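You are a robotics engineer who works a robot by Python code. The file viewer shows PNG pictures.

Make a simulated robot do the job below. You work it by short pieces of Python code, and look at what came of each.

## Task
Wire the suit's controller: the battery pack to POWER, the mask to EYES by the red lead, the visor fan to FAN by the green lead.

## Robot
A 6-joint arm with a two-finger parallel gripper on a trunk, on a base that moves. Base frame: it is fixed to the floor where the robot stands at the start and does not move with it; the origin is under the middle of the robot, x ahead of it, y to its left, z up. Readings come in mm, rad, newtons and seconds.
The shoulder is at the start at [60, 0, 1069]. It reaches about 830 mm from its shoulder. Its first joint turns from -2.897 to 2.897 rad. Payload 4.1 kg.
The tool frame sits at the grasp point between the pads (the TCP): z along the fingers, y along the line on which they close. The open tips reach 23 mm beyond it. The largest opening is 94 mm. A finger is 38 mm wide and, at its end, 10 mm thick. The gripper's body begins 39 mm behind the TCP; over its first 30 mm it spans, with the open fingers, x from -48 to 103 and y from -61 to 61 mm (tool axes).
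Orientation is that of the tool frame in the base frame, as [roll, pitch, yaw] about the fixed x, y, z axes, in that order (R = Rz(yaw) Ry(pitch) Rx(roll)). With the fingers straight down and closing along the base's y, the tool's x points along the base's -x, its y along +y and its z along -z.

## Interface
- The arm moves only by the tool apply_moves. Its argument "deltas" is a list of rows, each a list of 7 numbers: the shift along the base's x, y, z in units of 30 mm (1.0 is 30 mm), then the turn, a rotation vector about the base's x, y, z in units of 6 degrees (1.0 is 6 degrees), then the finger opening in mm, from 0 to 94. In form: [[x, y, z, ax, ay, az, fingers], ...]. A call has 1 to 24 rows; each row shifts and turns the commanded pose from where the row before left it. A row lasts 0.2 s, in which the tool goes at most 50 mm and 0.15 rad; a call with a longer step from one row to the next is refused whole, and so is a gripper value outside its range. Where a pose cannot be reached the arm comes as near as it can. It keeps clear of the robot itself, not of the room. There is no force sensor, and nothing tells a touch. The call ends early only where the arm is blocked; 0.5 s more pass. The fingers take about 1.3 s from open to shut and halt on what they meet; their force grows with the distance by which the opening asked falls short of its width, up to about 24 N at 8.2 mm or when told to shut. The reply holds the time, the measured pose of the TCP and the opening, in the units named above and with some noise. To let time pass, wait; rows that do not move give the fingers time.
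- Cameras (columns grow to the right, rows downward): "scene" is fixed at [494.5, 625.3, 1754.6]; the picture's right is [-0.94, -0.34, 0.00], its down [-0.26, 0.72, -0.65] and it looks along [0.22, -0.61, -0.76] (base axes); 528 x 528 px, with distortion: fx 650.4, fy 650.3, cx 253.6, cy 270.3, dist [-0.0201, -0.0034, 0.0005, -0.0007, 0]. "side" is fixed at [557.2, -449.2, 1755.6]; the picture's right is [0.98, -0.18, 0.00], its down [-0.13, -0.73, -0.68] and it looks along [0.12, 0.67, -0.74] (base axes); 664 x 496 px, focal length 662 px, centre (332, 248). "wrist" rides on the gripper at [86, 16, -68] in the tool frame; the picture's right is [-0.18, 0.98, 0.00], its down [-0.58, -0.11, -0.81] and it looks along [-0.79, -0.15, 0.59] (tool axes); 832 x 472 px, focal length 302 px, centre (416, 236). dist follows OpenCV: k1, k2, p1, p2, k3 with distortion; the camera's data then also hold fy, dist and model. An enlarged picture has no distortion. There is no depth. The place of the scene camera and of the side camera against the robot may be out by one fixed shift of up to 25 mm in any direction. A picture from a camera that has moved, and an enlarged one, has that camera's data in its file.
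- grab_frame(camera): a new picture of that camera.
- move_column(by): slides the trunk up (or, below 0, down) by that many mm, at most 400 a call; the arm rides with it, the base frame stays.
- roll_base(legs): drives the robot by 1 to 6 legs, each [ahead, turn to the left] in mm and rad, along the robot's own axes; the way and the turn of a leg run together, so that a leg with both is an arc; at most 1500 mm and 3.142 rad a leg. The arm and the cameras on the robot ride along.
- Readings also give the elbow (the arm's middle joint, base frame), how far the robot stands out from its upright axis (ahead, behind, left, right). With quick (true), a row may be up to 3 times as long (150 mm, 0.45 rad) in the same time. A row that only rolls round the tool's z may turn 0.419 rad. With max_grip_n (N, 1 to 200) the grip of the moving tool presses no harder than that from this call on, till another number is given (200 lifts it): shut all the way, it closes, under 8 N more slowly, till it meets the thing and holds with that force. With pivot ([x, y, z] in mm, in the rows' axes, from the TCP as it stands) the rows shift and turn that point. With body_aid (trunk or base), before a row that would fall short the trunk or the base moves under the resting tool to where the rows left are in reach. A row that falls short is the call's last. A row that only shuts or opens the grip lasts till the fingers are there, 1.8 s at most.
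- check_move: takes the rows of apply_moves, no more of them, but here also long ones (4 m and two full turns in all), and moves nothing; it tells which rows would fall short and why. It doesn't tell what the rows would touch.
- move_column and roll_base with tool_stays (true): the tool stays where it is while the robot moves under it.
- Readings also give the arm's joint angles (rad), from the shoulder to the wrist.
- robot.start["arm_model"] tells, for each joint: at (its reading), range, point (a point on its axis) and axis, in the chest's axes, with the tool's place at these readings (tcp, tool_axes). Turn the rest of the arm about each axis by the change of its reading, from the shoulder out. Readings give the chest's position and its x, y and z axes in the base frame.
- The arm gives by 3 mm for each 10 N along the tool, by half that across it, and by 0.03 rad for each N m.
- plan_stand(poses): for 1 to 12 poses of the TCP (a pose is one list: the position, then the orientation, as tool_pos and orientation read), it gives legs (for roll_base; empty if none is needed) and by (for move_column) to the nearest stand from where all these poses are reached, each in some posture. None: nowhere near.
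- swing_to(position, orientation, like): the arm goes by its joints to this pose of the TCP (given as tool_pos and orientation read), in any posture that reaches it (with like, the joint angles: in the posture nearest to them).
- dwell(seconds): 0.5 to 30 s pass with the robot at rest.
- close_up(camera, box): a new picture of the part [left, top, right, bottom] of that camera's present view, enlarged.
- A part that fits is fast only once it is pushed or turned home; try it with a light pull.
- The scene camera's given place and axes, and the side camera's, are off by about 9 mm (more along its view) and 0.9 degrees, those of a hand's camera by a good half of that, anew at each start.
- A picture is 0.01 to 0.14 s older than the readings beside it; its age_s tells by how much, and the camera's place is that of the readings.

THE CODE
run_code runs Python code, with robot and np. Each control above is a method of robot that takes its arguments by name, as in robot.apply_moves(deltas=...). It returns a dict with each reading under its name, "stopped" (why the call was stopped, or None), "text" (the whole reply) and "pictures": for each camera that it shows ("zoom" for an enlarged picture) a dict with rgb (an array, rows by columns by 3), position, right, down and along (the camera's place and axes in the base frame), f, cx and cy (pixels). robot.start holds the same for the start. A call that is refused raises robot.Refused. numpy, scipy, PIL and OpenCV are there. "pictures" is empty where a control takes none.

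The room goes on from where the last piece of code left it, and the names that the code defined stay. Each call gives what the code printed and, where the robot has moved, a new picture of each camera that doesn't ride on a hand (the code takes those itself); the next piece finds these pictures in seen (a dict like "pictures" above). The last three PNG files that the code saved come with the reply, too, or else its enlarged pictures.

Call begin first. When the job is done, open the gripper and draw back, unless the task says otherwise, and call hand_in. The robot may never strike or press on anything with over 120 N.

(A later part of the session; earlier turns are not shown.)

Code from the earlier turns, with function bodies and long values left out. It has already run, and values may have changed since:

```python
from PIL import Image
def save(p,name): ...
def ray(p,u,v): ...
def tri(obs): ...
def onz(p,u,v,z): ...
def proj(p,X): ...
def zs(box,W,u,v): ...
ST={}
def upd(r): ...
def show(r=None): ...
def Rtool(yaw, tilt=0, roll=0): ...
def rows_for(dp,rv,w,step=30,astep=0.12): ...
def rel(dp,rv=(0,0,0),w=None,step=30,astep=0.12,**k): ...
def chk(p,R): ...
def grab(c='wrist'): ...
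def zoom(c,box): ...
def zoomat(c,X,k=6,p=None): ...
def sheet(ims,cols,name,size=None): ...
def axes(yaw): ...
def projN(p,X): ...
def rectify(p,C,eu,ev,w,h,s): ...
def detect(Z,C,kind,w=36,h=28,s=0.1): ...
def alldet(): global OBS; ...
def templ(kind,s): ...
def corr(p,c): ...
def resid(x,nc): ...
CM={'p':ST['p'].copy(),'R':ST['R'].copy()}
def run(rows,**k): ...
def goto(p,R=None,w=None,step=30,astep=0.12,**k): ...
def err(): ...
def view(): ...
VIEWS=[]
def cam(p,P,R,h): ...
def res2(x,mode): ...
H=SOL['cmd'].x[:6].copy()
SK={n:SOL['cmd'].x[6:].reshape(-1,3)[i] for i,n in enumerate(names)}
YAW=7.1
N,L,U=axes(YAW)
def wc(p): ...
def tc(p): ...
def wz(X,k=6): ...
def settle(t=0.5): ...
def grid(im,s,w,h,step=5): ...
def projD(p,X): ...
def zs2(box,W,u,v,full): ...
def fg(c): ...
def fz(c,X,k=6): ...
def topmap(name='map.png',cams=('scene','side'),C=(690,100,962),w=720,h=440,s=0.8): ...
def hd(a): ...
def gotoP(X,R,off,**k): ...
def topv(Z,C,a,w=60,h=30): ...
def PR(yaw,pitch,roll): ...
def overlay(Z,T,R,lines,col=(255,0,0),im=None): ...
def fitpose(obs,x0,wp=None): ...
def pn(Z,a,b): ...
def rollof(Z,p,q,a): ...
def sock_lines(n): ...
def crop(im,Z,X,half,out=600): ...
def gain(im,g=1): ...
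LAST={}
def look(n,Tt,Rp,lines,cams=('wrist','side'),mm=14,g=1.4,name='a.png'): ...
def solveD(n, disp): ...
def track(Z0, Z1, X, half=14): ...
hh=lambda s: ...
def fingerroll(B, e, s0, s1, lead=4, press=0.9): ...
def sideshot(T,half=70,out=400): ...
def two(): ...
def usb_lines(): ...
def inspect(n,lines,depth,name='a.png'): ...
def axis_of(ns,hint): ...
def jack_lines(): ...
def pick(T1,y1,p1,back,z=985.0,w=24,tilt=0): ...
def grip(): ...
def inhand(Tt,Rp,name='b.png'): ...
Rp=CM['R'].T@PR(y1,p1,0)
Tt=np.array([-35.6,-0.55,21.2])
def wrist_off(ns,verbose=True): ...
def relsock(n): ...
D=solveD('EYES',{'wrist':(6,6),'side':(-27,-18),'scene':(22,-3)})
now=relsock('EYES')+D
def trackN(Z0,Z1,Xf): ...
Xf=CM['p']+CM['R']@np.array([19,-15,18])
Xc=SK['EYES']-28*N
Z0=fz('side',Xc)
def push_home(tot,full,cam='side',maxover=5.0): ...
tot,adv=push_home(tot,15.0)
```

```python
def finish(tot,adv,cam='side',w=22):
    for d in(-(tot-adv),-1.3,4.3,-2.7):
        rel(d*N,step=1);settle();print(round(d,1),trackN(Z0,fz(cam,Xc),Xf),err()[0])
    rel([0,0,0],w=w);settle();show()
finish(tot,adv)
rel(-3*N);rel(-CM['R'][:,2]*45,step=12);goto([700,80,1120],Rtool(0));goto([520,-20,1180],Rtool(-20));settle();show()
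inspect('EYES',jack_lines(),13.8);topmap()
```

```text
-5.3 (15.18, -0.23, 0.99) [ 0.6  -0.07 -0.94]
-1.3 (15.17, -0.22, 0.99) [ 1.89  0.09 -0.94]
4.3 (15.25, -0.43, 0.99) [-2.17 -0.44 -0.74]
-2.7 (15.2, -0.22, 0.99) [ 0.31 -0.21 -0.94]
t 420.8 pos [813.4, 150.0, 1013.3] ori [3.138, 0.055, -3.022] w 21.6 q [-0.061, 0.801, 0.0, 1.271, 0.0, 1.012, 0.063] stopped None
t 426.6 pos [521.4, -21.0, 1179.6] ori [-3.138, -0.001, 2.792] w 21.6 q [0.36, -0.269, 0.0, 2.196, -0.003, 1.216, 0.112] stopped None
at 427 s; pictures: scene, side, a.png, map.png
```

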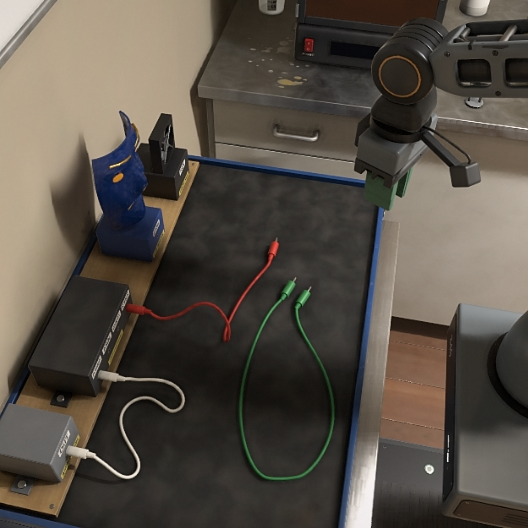

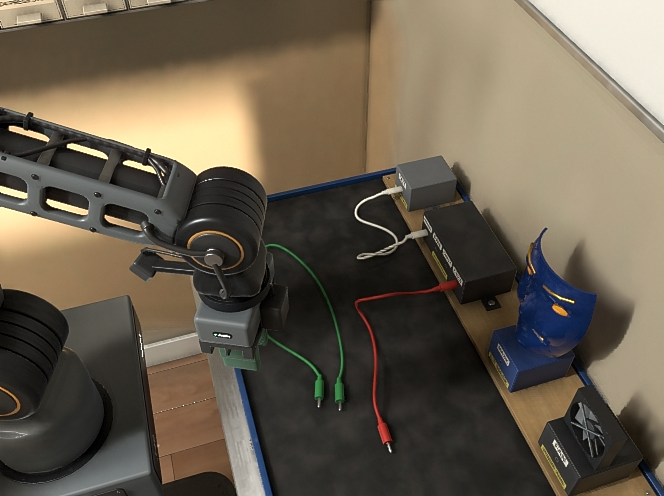

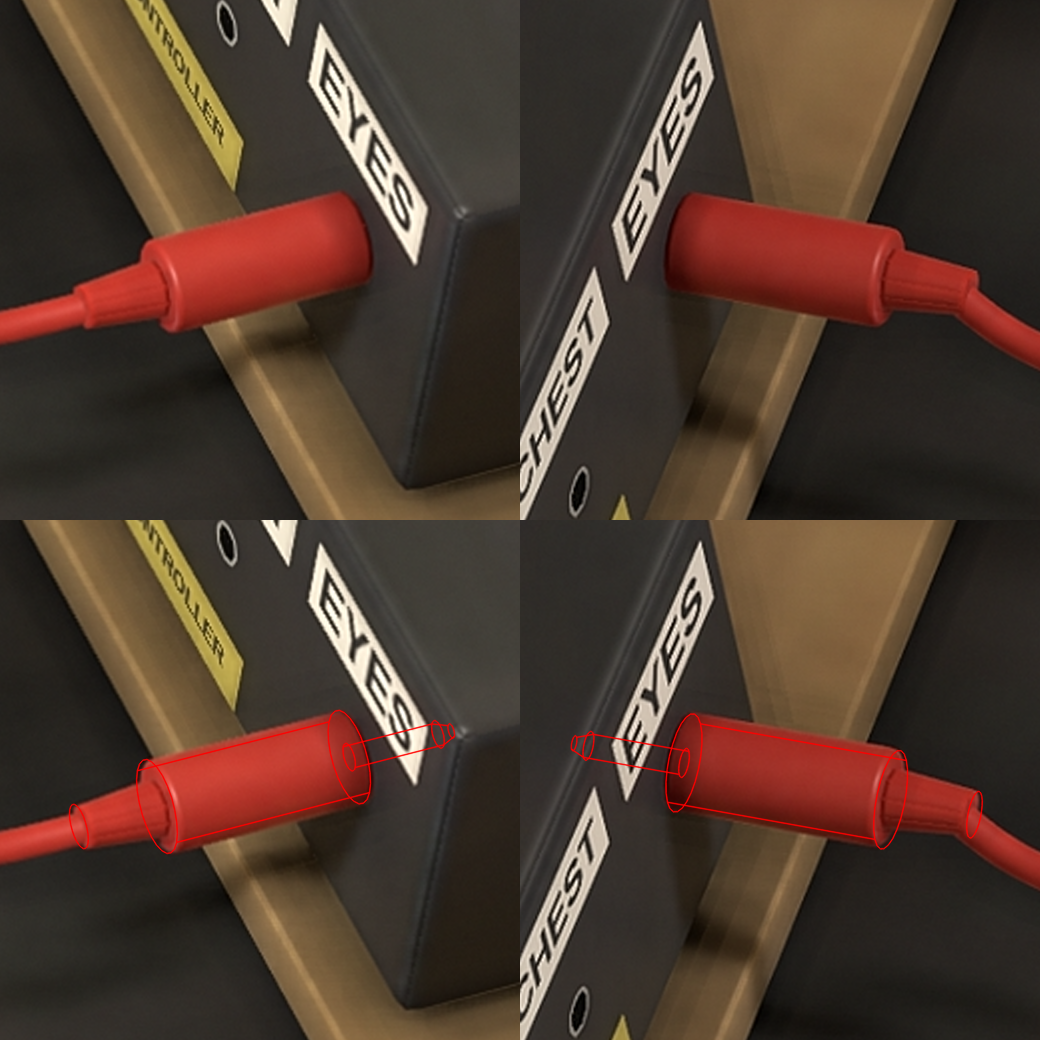

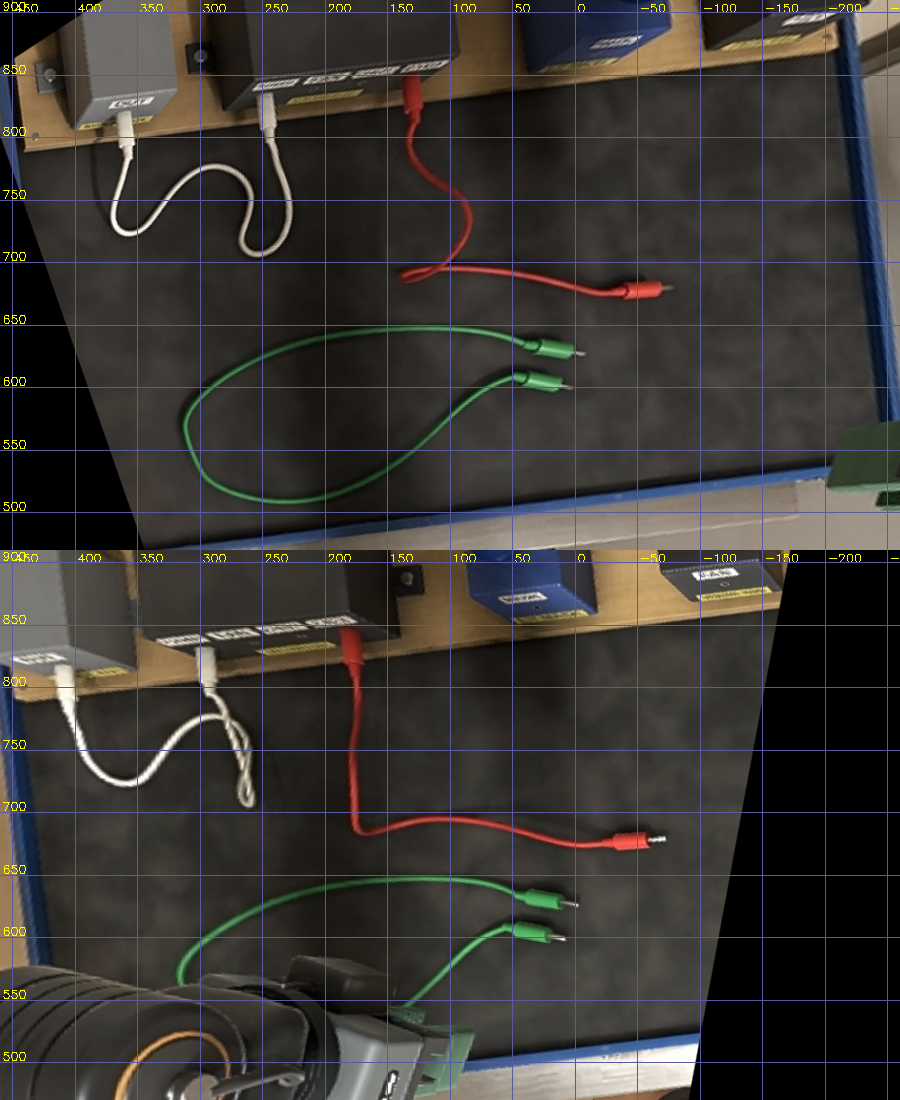

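```python
C=np.array([678,-50,966.])
goto([640,-50,1100],Rtool(0),w=60);goto([668,-50,1040],Rtool(4,0));settle();Z2=wz(C,4.5);print(err())
goto([677,-45,1020],Rtool(-86,0),w=30);settle();Z3=wz(C,4);show();print(err())
save(Z2,'b.png');save(Z3,'c.png')
```

```text
(array([ 0.2, -1.7, -0.5]), array([ 0.19,  0.24, -0.18]))
t 433.3 pos [677.9, -45.2, 1021.1] ori [3.141, -0.006, 1.638] w 29.4 q [0.333, 0.435, 0.0, 1.874, 0.007, 0.834, 1.286] stopped None
(array([ 0.9, -0.2,  1.1]), array([ 0.35, -0.01, -0.15]))
at 433 s; pictures: scene, side, b.png, c.png
```

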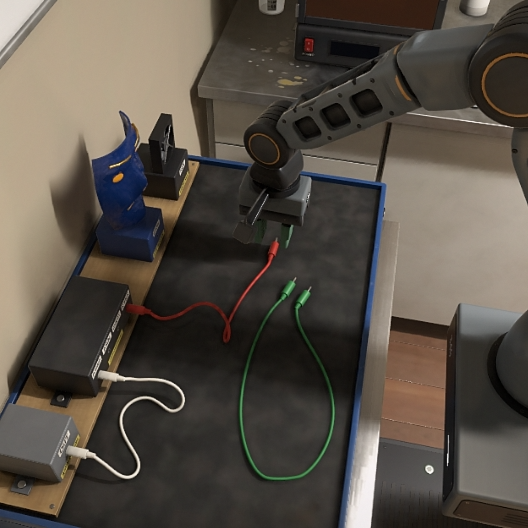

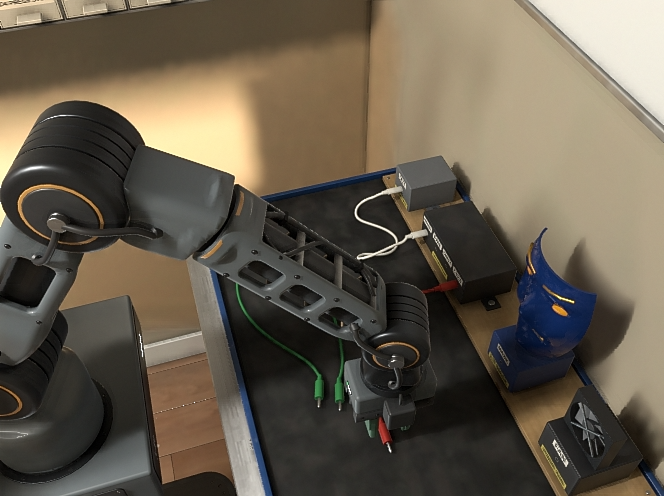

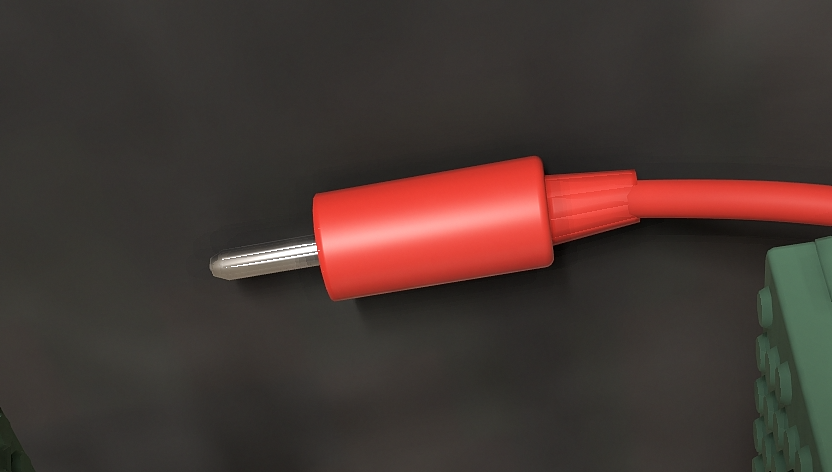

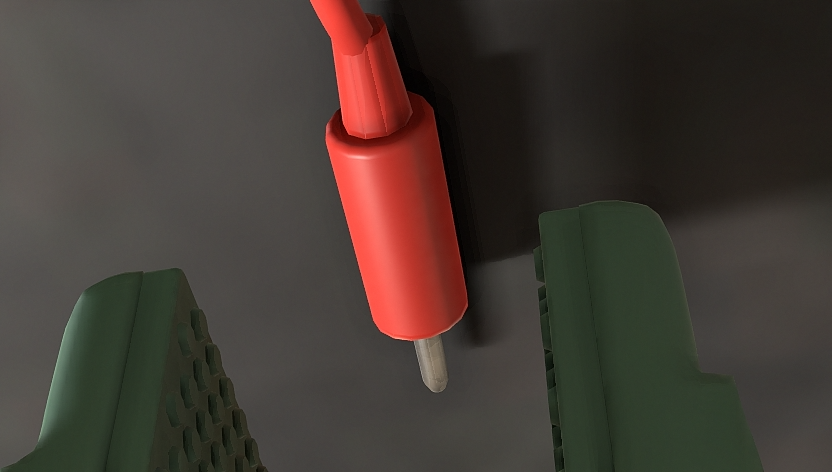

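```python
ns=[pn(Z2,(322,193),(532,156)),pn(Z2,(338,301),(544,267)),pn(Z3,(328,148),(373,318)),pn(Z3,(435,120),(467,298))]
a,y1,p1=axis_of(ns,-86)
T1,e1=tri([(Z2,211,267),(Z3,437,387)]);print(T1,e1)
im=pick(T1,y1,p1,44,z=985.3,tilt=3);Image.fromarray(im).save('a.png')
Tt=CM['R'].T@(T1-CM['p']);Rp=CM['R'].T@PR(y1,p1,0);print(Tt);Tt[1]=-.55
grip();rel([0,6,35],step=8);settle();inhand(Tt,Rp)
```

```text
yaw -85.59488747009573 pitch 0.5771105659553504 [ 0.01 -0.02  0.07 -0.07]
[678.75 -74.18 966.37] [0.54, 0.54]
(array([ 1.31, -0.23,  1.  ]), array([ 0.09, -0.2 , -0.26]))
[-43.99   0.    21.26]
10.9
10.5
at 441 s; pictures: scene, side, a.png, b.png
```

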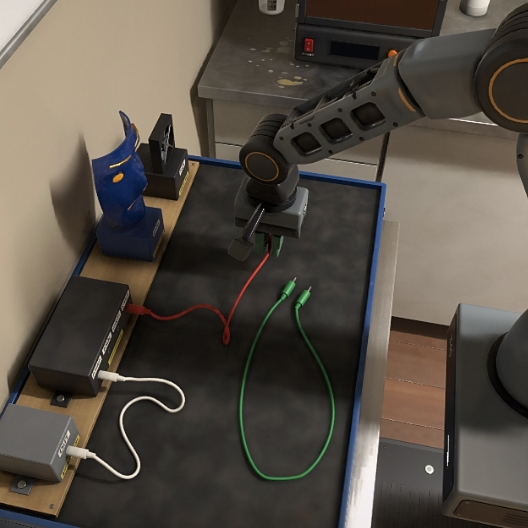

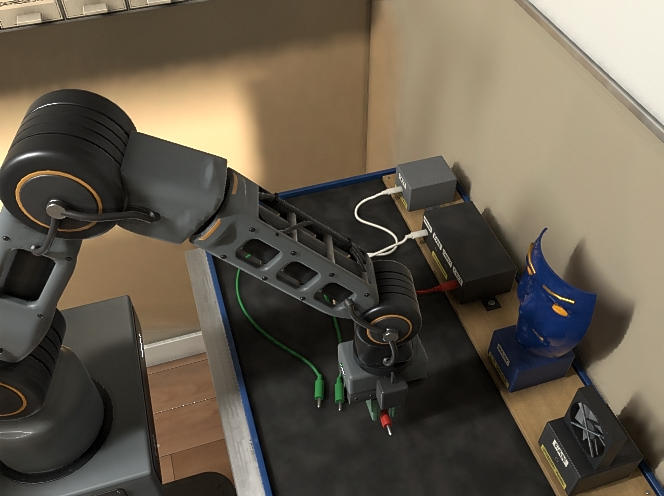

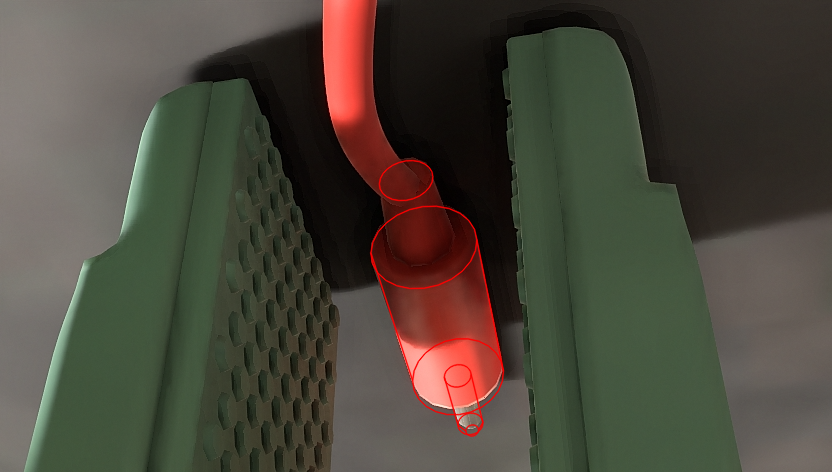

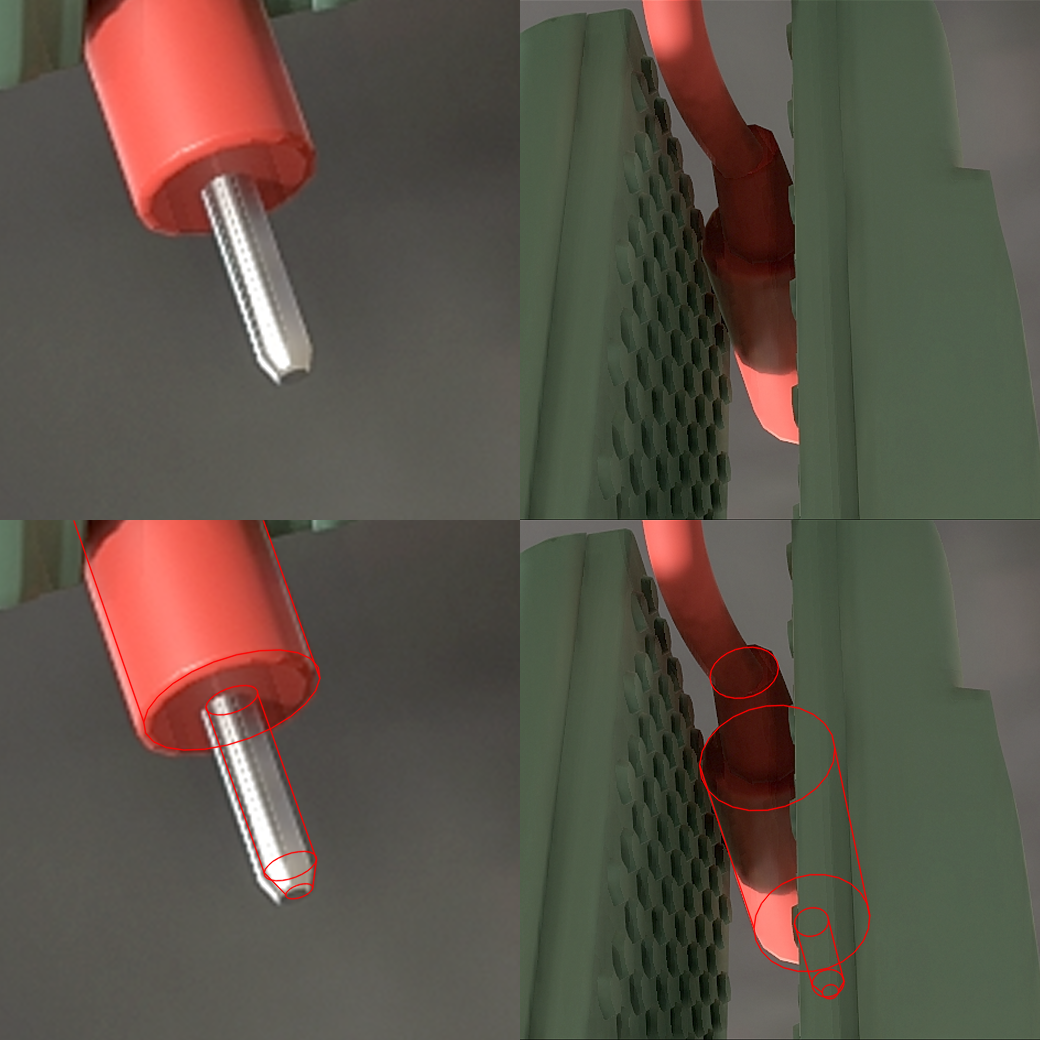

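```python
Tt=np.array([-43.8,-0.5,21.9]);Rp=CM['R'].T@PR(y1,-0.3,0)
for P,y in(([690,-30,1045],-55),([715,-10,1045],-20)):
    goto(P,Rtool(y,3),step=15,astep=.1)
Rins=PR(YAW,0,-28)@Rp.T
print(chk(SK['MASK']+14*N-Rins@Tt,Rins))
gotoP(SK['MASK']-55*N+10*U,Rins,Tt,step=12,astep=.08);gotoP(SK['MASK']-25*N,Rins,Tt,step=8);settle();show();print(err())
save(fz('side',SK['MASK']+70*U-20*N,3.5),'a.png');save(fz('scene',SK['MASK']+70*U-20*N,3.5),'b.png');save(grab(),'c.png')
```

```text
every row is in reach
t 448.5 pos [780.0, 10.7, 1013.4] ori [-2.654, 0.05, -2.995] w 10.5 q [0.03, 0.679, 0.0, 1.559, -0.621, 0.925, 0.344] stopped None
(array([ 0.59, -0.74,  0.25]), array([ 0.09,  0.06, -0.25]))
at 448 s; pictures: scene, side, a.png, b.png, c.png
```

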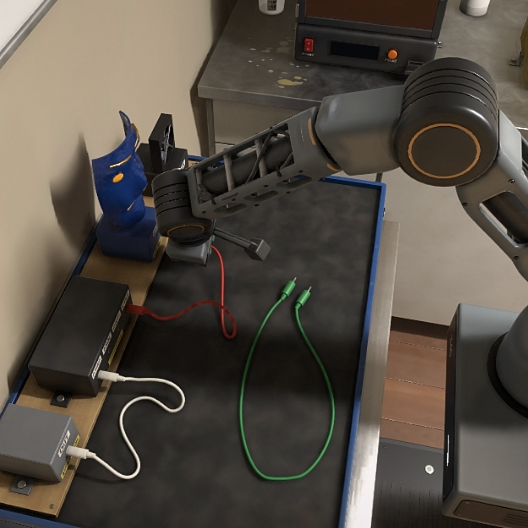

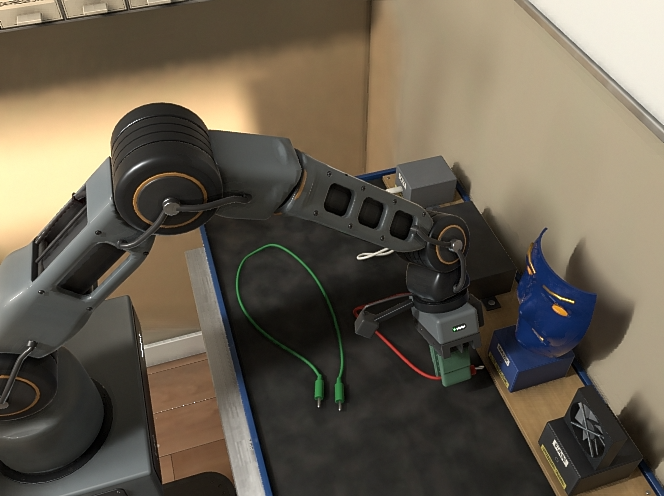

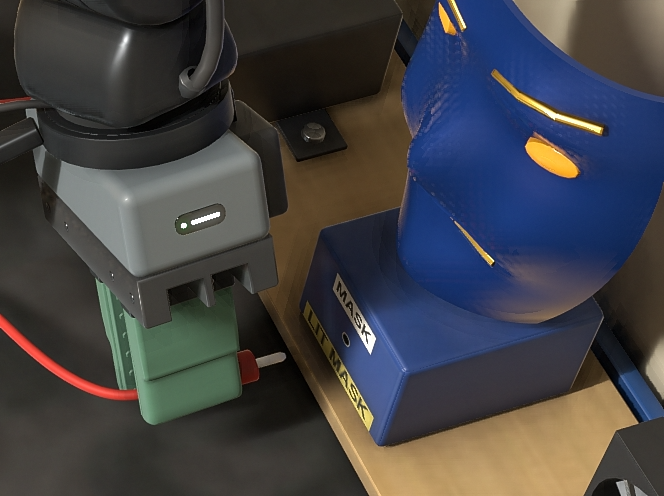

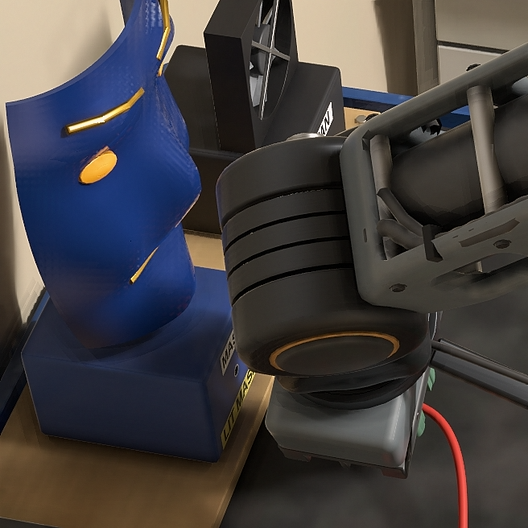

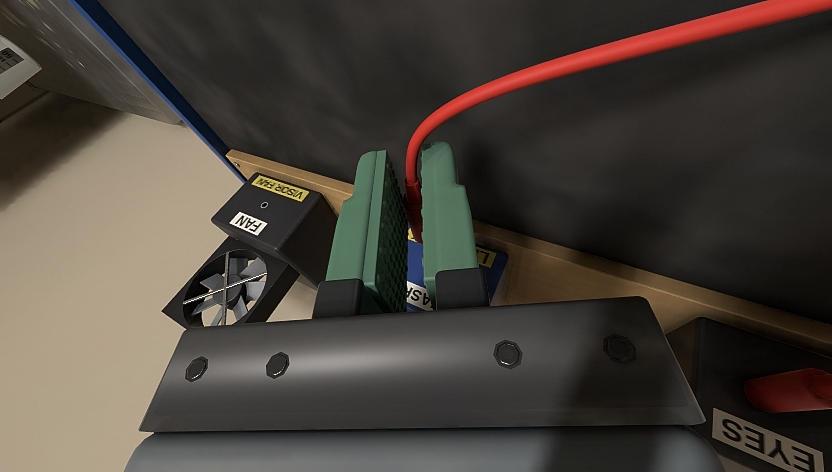

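```python
gotoP(SK['MASK']-4*N,Rins,Tt,step=5);settle();show();print(err())
t=wrist_off(['VFAN'])
look('MASK',Tt,Rp,jack_lines(),cams=('wrist','side'),mm=14)
def faceview(n,kref,name='b.png'):
    v=VIEWS[kref];Zr=cam(v['Z'][n],v['cp'],v['cR'],H)
    mx,uv,_=detect(Zr,SK[n],'r');o,d=ray(Zr,*uv);Xr=o+d*((SK[n]-o)@N)/(d@N)
    ref=rectify(Zr,Xr+4*U,-L,-U,40,36,.06)
    Z=wz(SK[n]+6*U,6);cur=rectify(Z,SK[n]+4*U,-L,-U,40,36,.06)
    sheet([grid(gain(ref,1.3),.06,40,36),grid(gain(cur,1.3),.06,40,36)],2,name);return ref,cur
ref,cur=faceview('MASK',0)
```

```text
t 450.4 pos [800.8, 13.9, 1013.2] ori [-2.654, 0.05, -2.995] w 10.5 q [0.028, 0.742, 0.0, 1.449, -0.602, 0.965, 0.311] stopped None
(array([ 0.55, -0.13,  0.05]), array([ 0.09,  0.06, -0.25]))
VFAN 0.84 miss N,L,U [ 0.46  0.37 -0.16]
true - commanded (N,L,U) [ 0.46  0.36 -0.16]
at 450 s; pictures: scene, side, a.png, b.png
```

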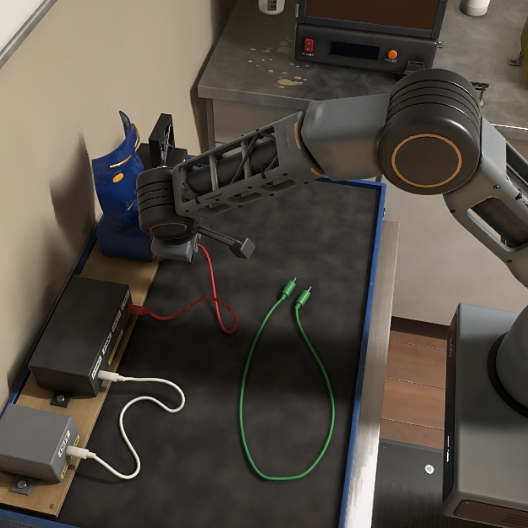

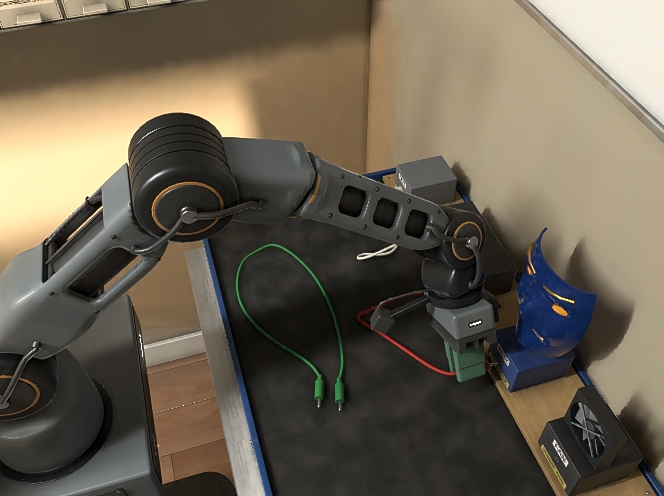

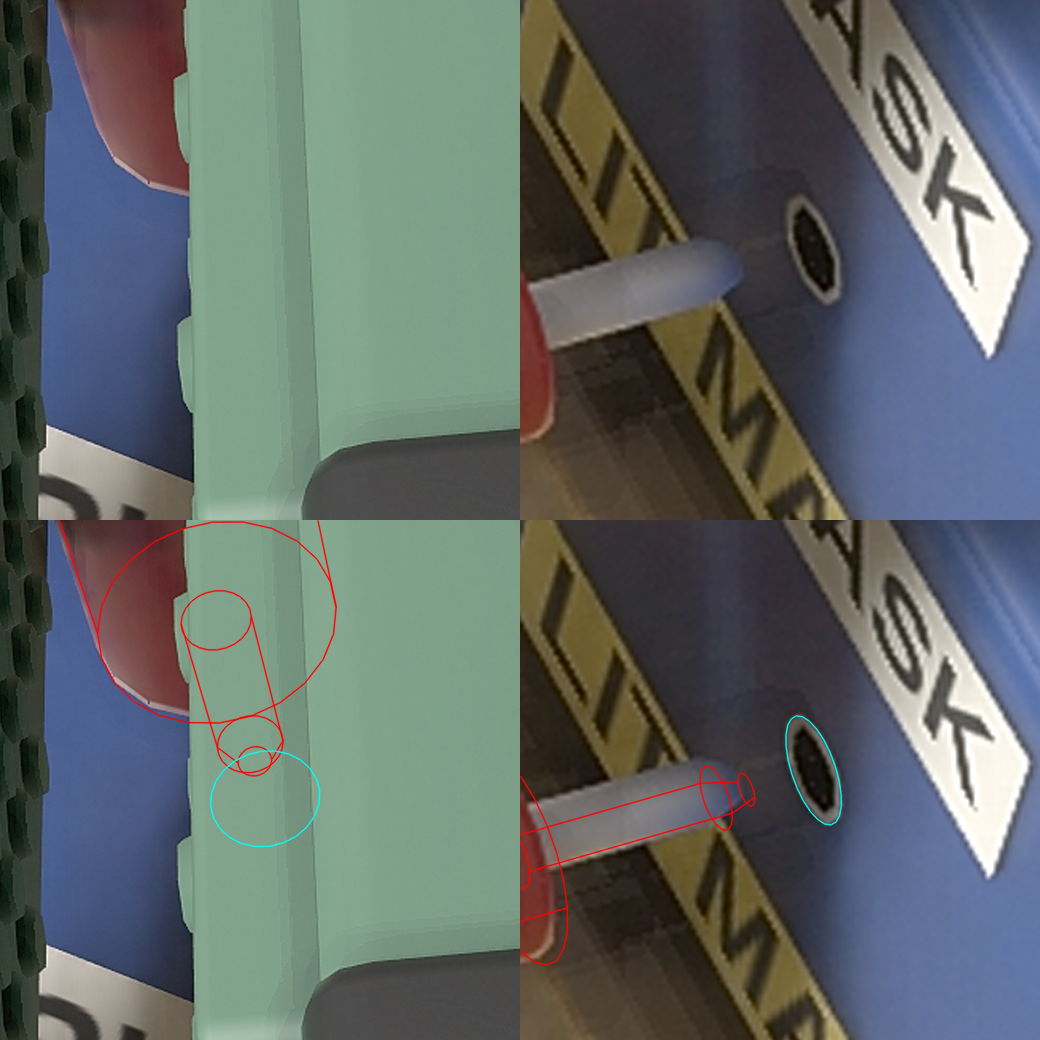

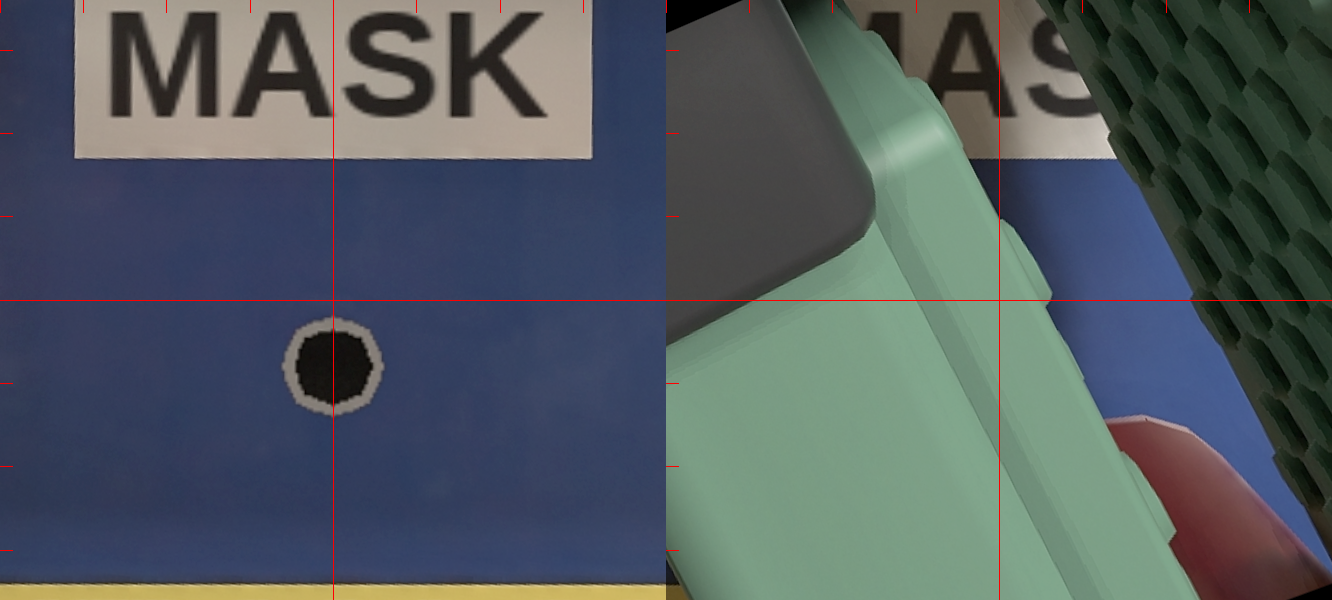

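```python
def px(c,n,v): q=LAST[c];return proj(q,SK[n]+np.array([N,L,U]).T@np.array(v,float))-proj(q,SK[n])
D=solveD('MASK',{'wrist':tuple(np.array([-1,-7])-px('wrist','MASK',[0,-1.15,0])),'side':(-9,-4)})
now=relsock('MASK')+D;print(now)
rel(-now[1]*L-now[2]*U);rel((-now[0]-1.3)*N,step=1.5);settle();show();print(relsock('MASK'))
look('MASK',Tt,Rp,jack_lines(),cams=('wrist','side'),mm=12);ref,cur=faceview('MASK',0)
```

```text
plug is off by N,L,U [ 0.01  0.77 -0.5 ] res px [-1.08 -2.55  0.78 -2.62]
[-3.99  0.77 -0.5 ]
t 452.0 pos [803.3, 14.9, 1013.9] ori [-2.654, 0.053, -2.996] w 10.5 q [0.03, 0.749, 0.0, 1.435, -0.599, 0.972, 0.305] stopped None
[-1.31 -0.77  0.5 ]
at 452 s; pictures: scene, side, a.png, b.png
```

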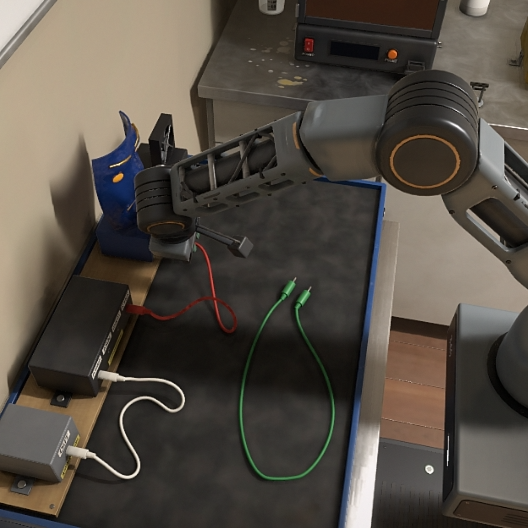

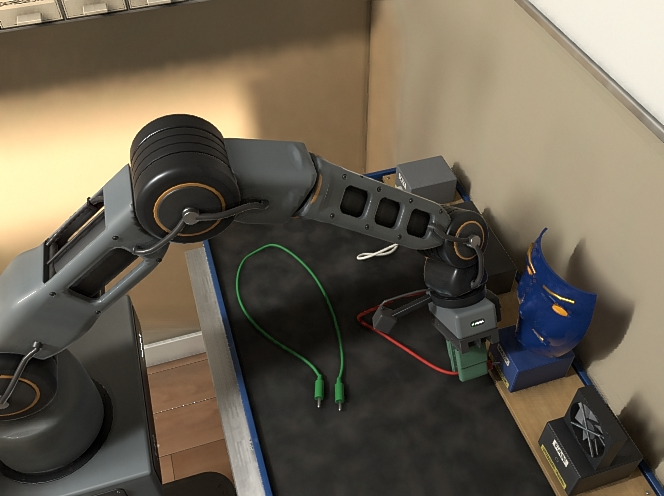

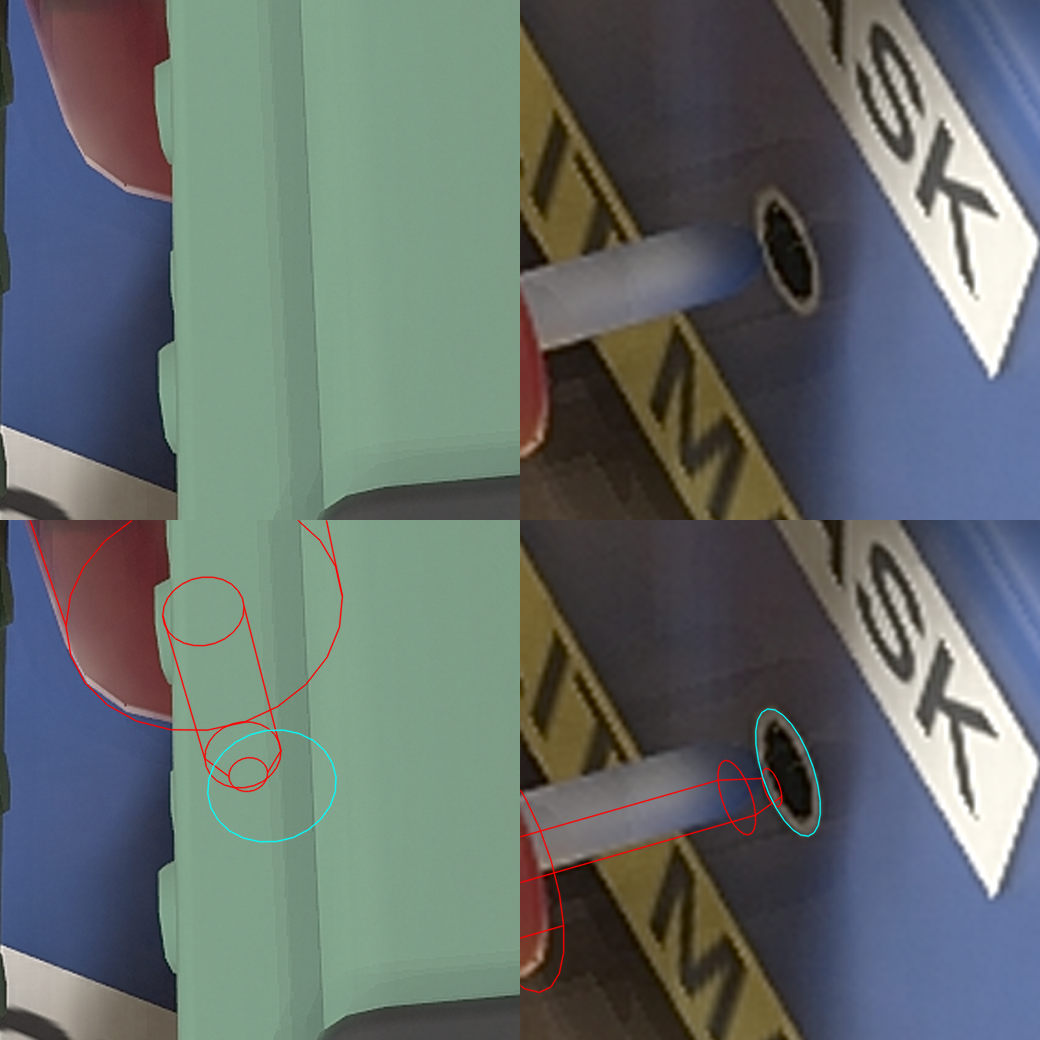

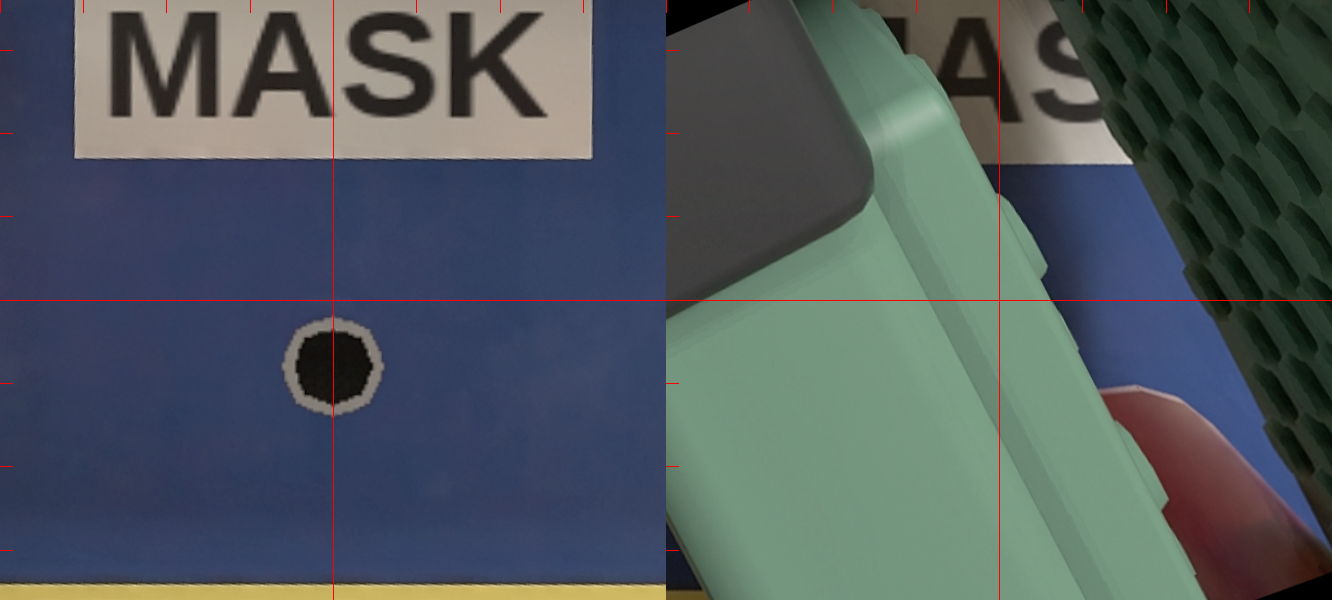

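```python
rel(-0.35*L-0.15*U)
Xf=CM['p']+CM['R']@np.array([19,-15,18]);Xc=SK['MASK']-32*N
Z0=fz('side',Xc);tot=0
for d in(3,3):
    rel(d*N,step=1);settle();tot+=d;Z1=fz('side',Xc);print(tot,trackN(Z0,Z1,Xf),err(),ST['w'])
look('MASK',Tt,Rp,jack_lines(),cams=('wrist','side'),mm=14)
save(fz('side',SK['MASK']+70*U-20*N,3.5),'b.png')
```

```text
3 (2.61, 0.41, 0.99) (array([-0.53, -0.32, -0.  ]), array([ 0.11, -0.05, -0.19])) 10.5
6 (5.05, -0.19, 0.99) (array([ 0.49, -0.29,  0.5 ]), array([-0.01,  0.39, -0.19])) 10.5
at 455 s; pictures: scene, side, a.png, b.png
```

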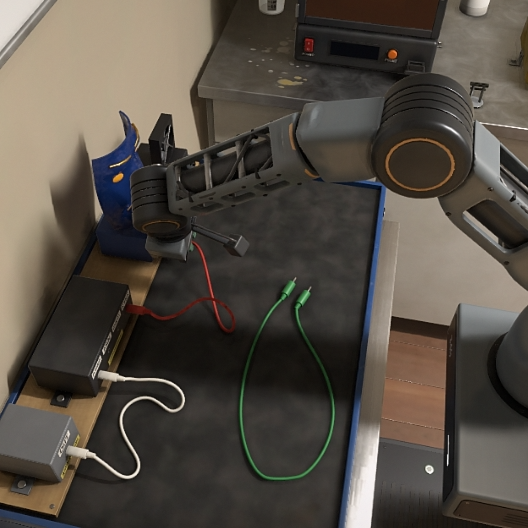

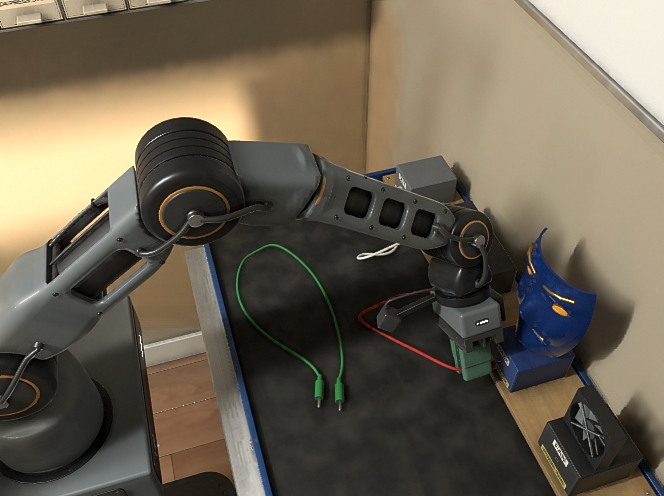

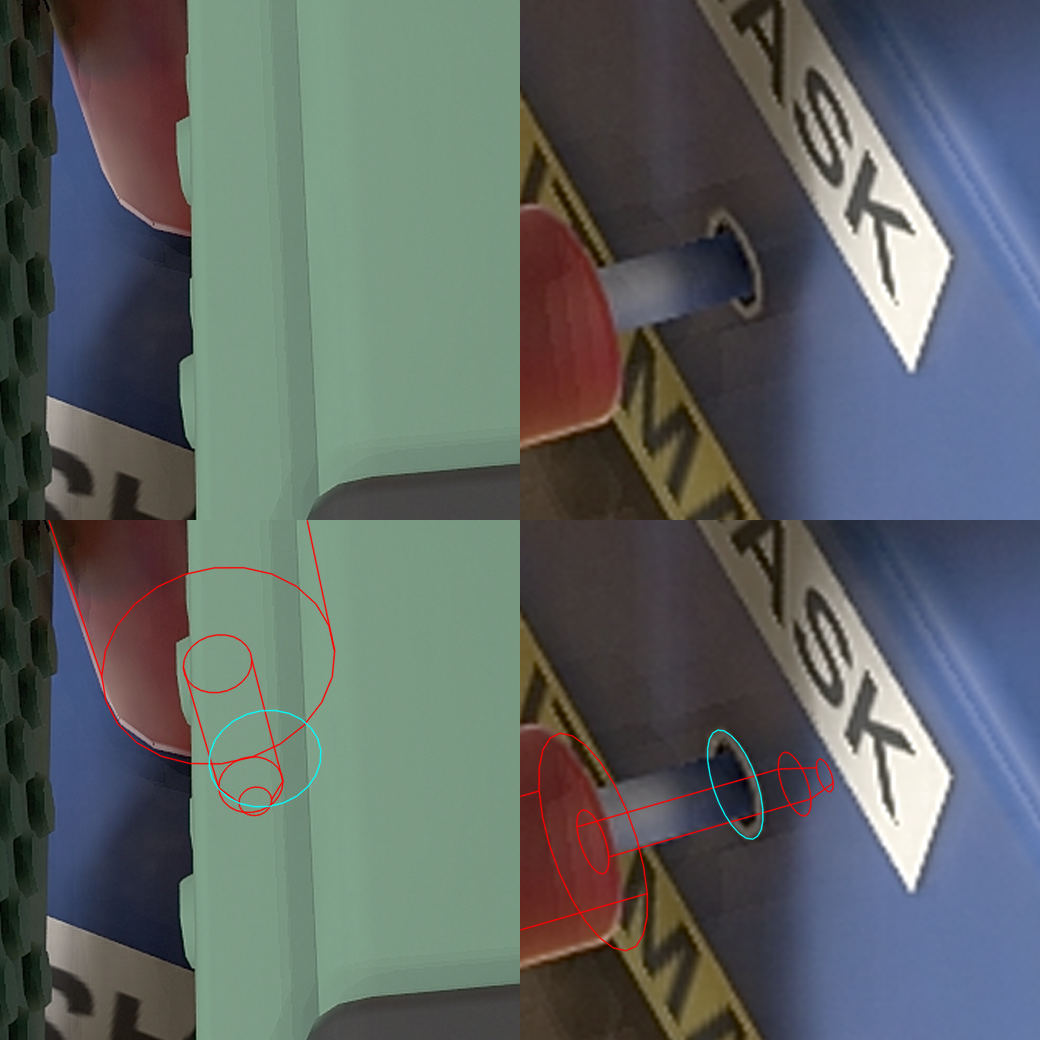

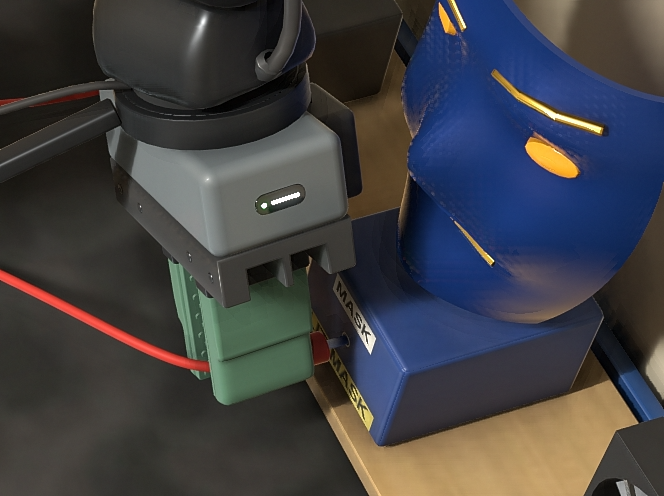

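```python
tot,adv=push_home(tot,15.3)
look('MASK',Tt,Rp,jack_lines(),cams=('wrist','side'),mm=18)
save(fz('side',SK['MASK']+70*U-20*N,3.5),'b.png')
```

```text
9 (7.94, -0.14, 0.99) [-0.39  0.84  0.3 ] 10.5
12 (9.43, -0.32, 0.99) [-1.56  0.57  0.8 ] 10.5
15 (11.16, -0.38, 0.99) [-3.34 -0.4   0.6 ] 10.5
18 (14.74, -0.32, 0.99) [-2.72  0.43  0.8 ] 10.5
19.3 (15.35, -0.43, 0.98) [-3.81 -0.43  0.3 ] 10.5
20.6 (15.33, -0.57, 0.98) [-5.   -0.49  0.4 ] 10.5
at 463 s; pictures: scene, side, a.png, b.png
```

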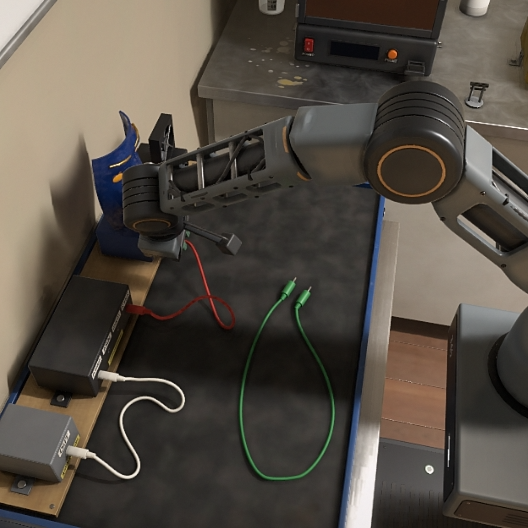

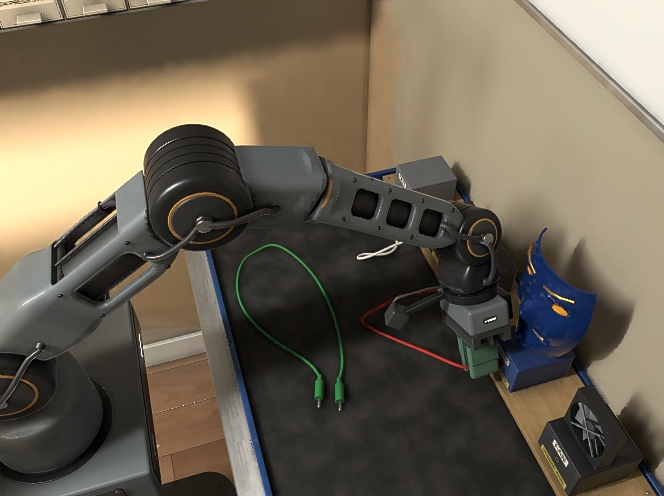

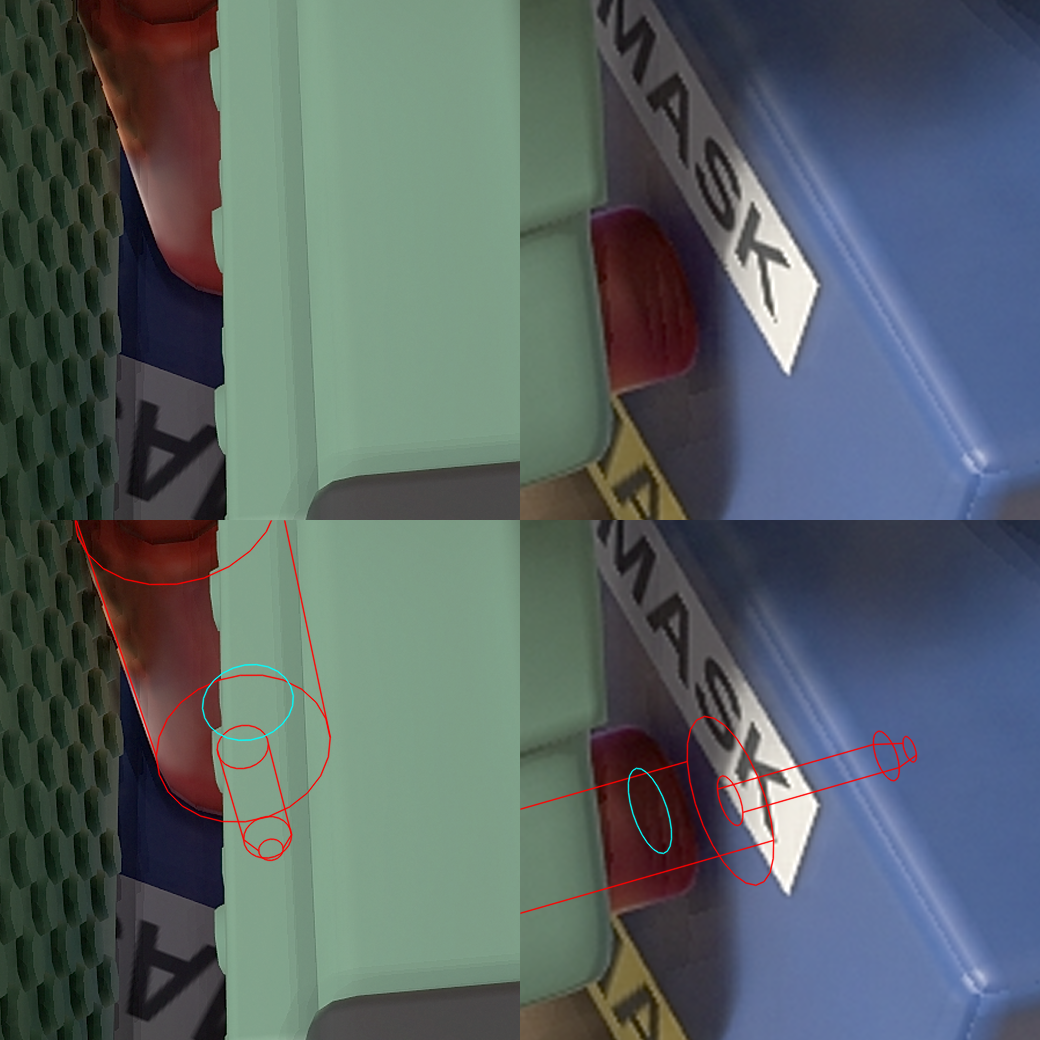

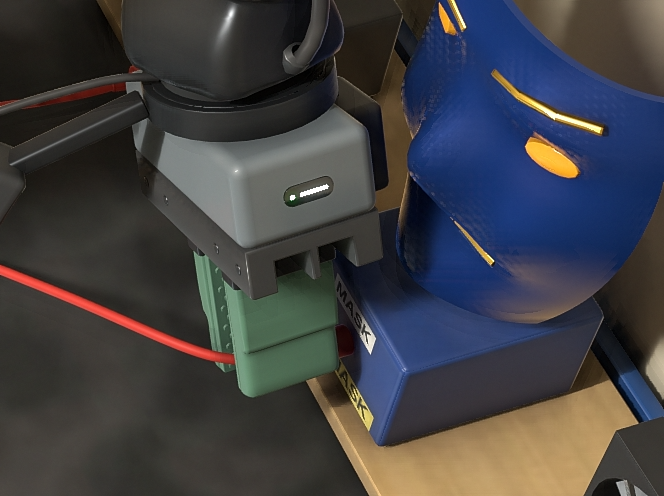

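```python
finish(tot,adv)
rel(-4*N);rel(-CM['R'][:,2]*22-4*N,step=8);rel(-45*N+25*U,step=12);goto([690,30,1130],Rtool(0));goto([520,-60,1180],Rtool(-20));settle();show()
inspect('MASK',jack_lines(),13.8);topmap()
```

```text
-5.3 (15.26, -0.22, 0.98) [0.03 0.06 0.1 ]
-1.3 (15.13, 0.02, 0.99) [ 1.22  0.12 -0.1 ]
4.3 (15.22, -0.33, 0.99) [-2.94 -0.31  0.2 ]
-2.7 (15.21, -0.16, 0.98) [-0.27 -0.08  0.1 ]
t 469.8 pos [818.3, 16.6, 1014.8] ori [-2.655, 0.05, -2.99] w 21.5 q [0.03, 0.794, 0.0, 1.347, -0.583, 1.004, 0.274] stopped None
t 476.7 pos [519.9, -60.3, 1181.3] ori [3.137, -0.006, 2.791] w 21.5 q [0.496, -0.236, 0.0, 2.162, 0.003, 1.218, -0.024] stopped None
at 477 s; pictures: scene, side, a.png, map.png
```

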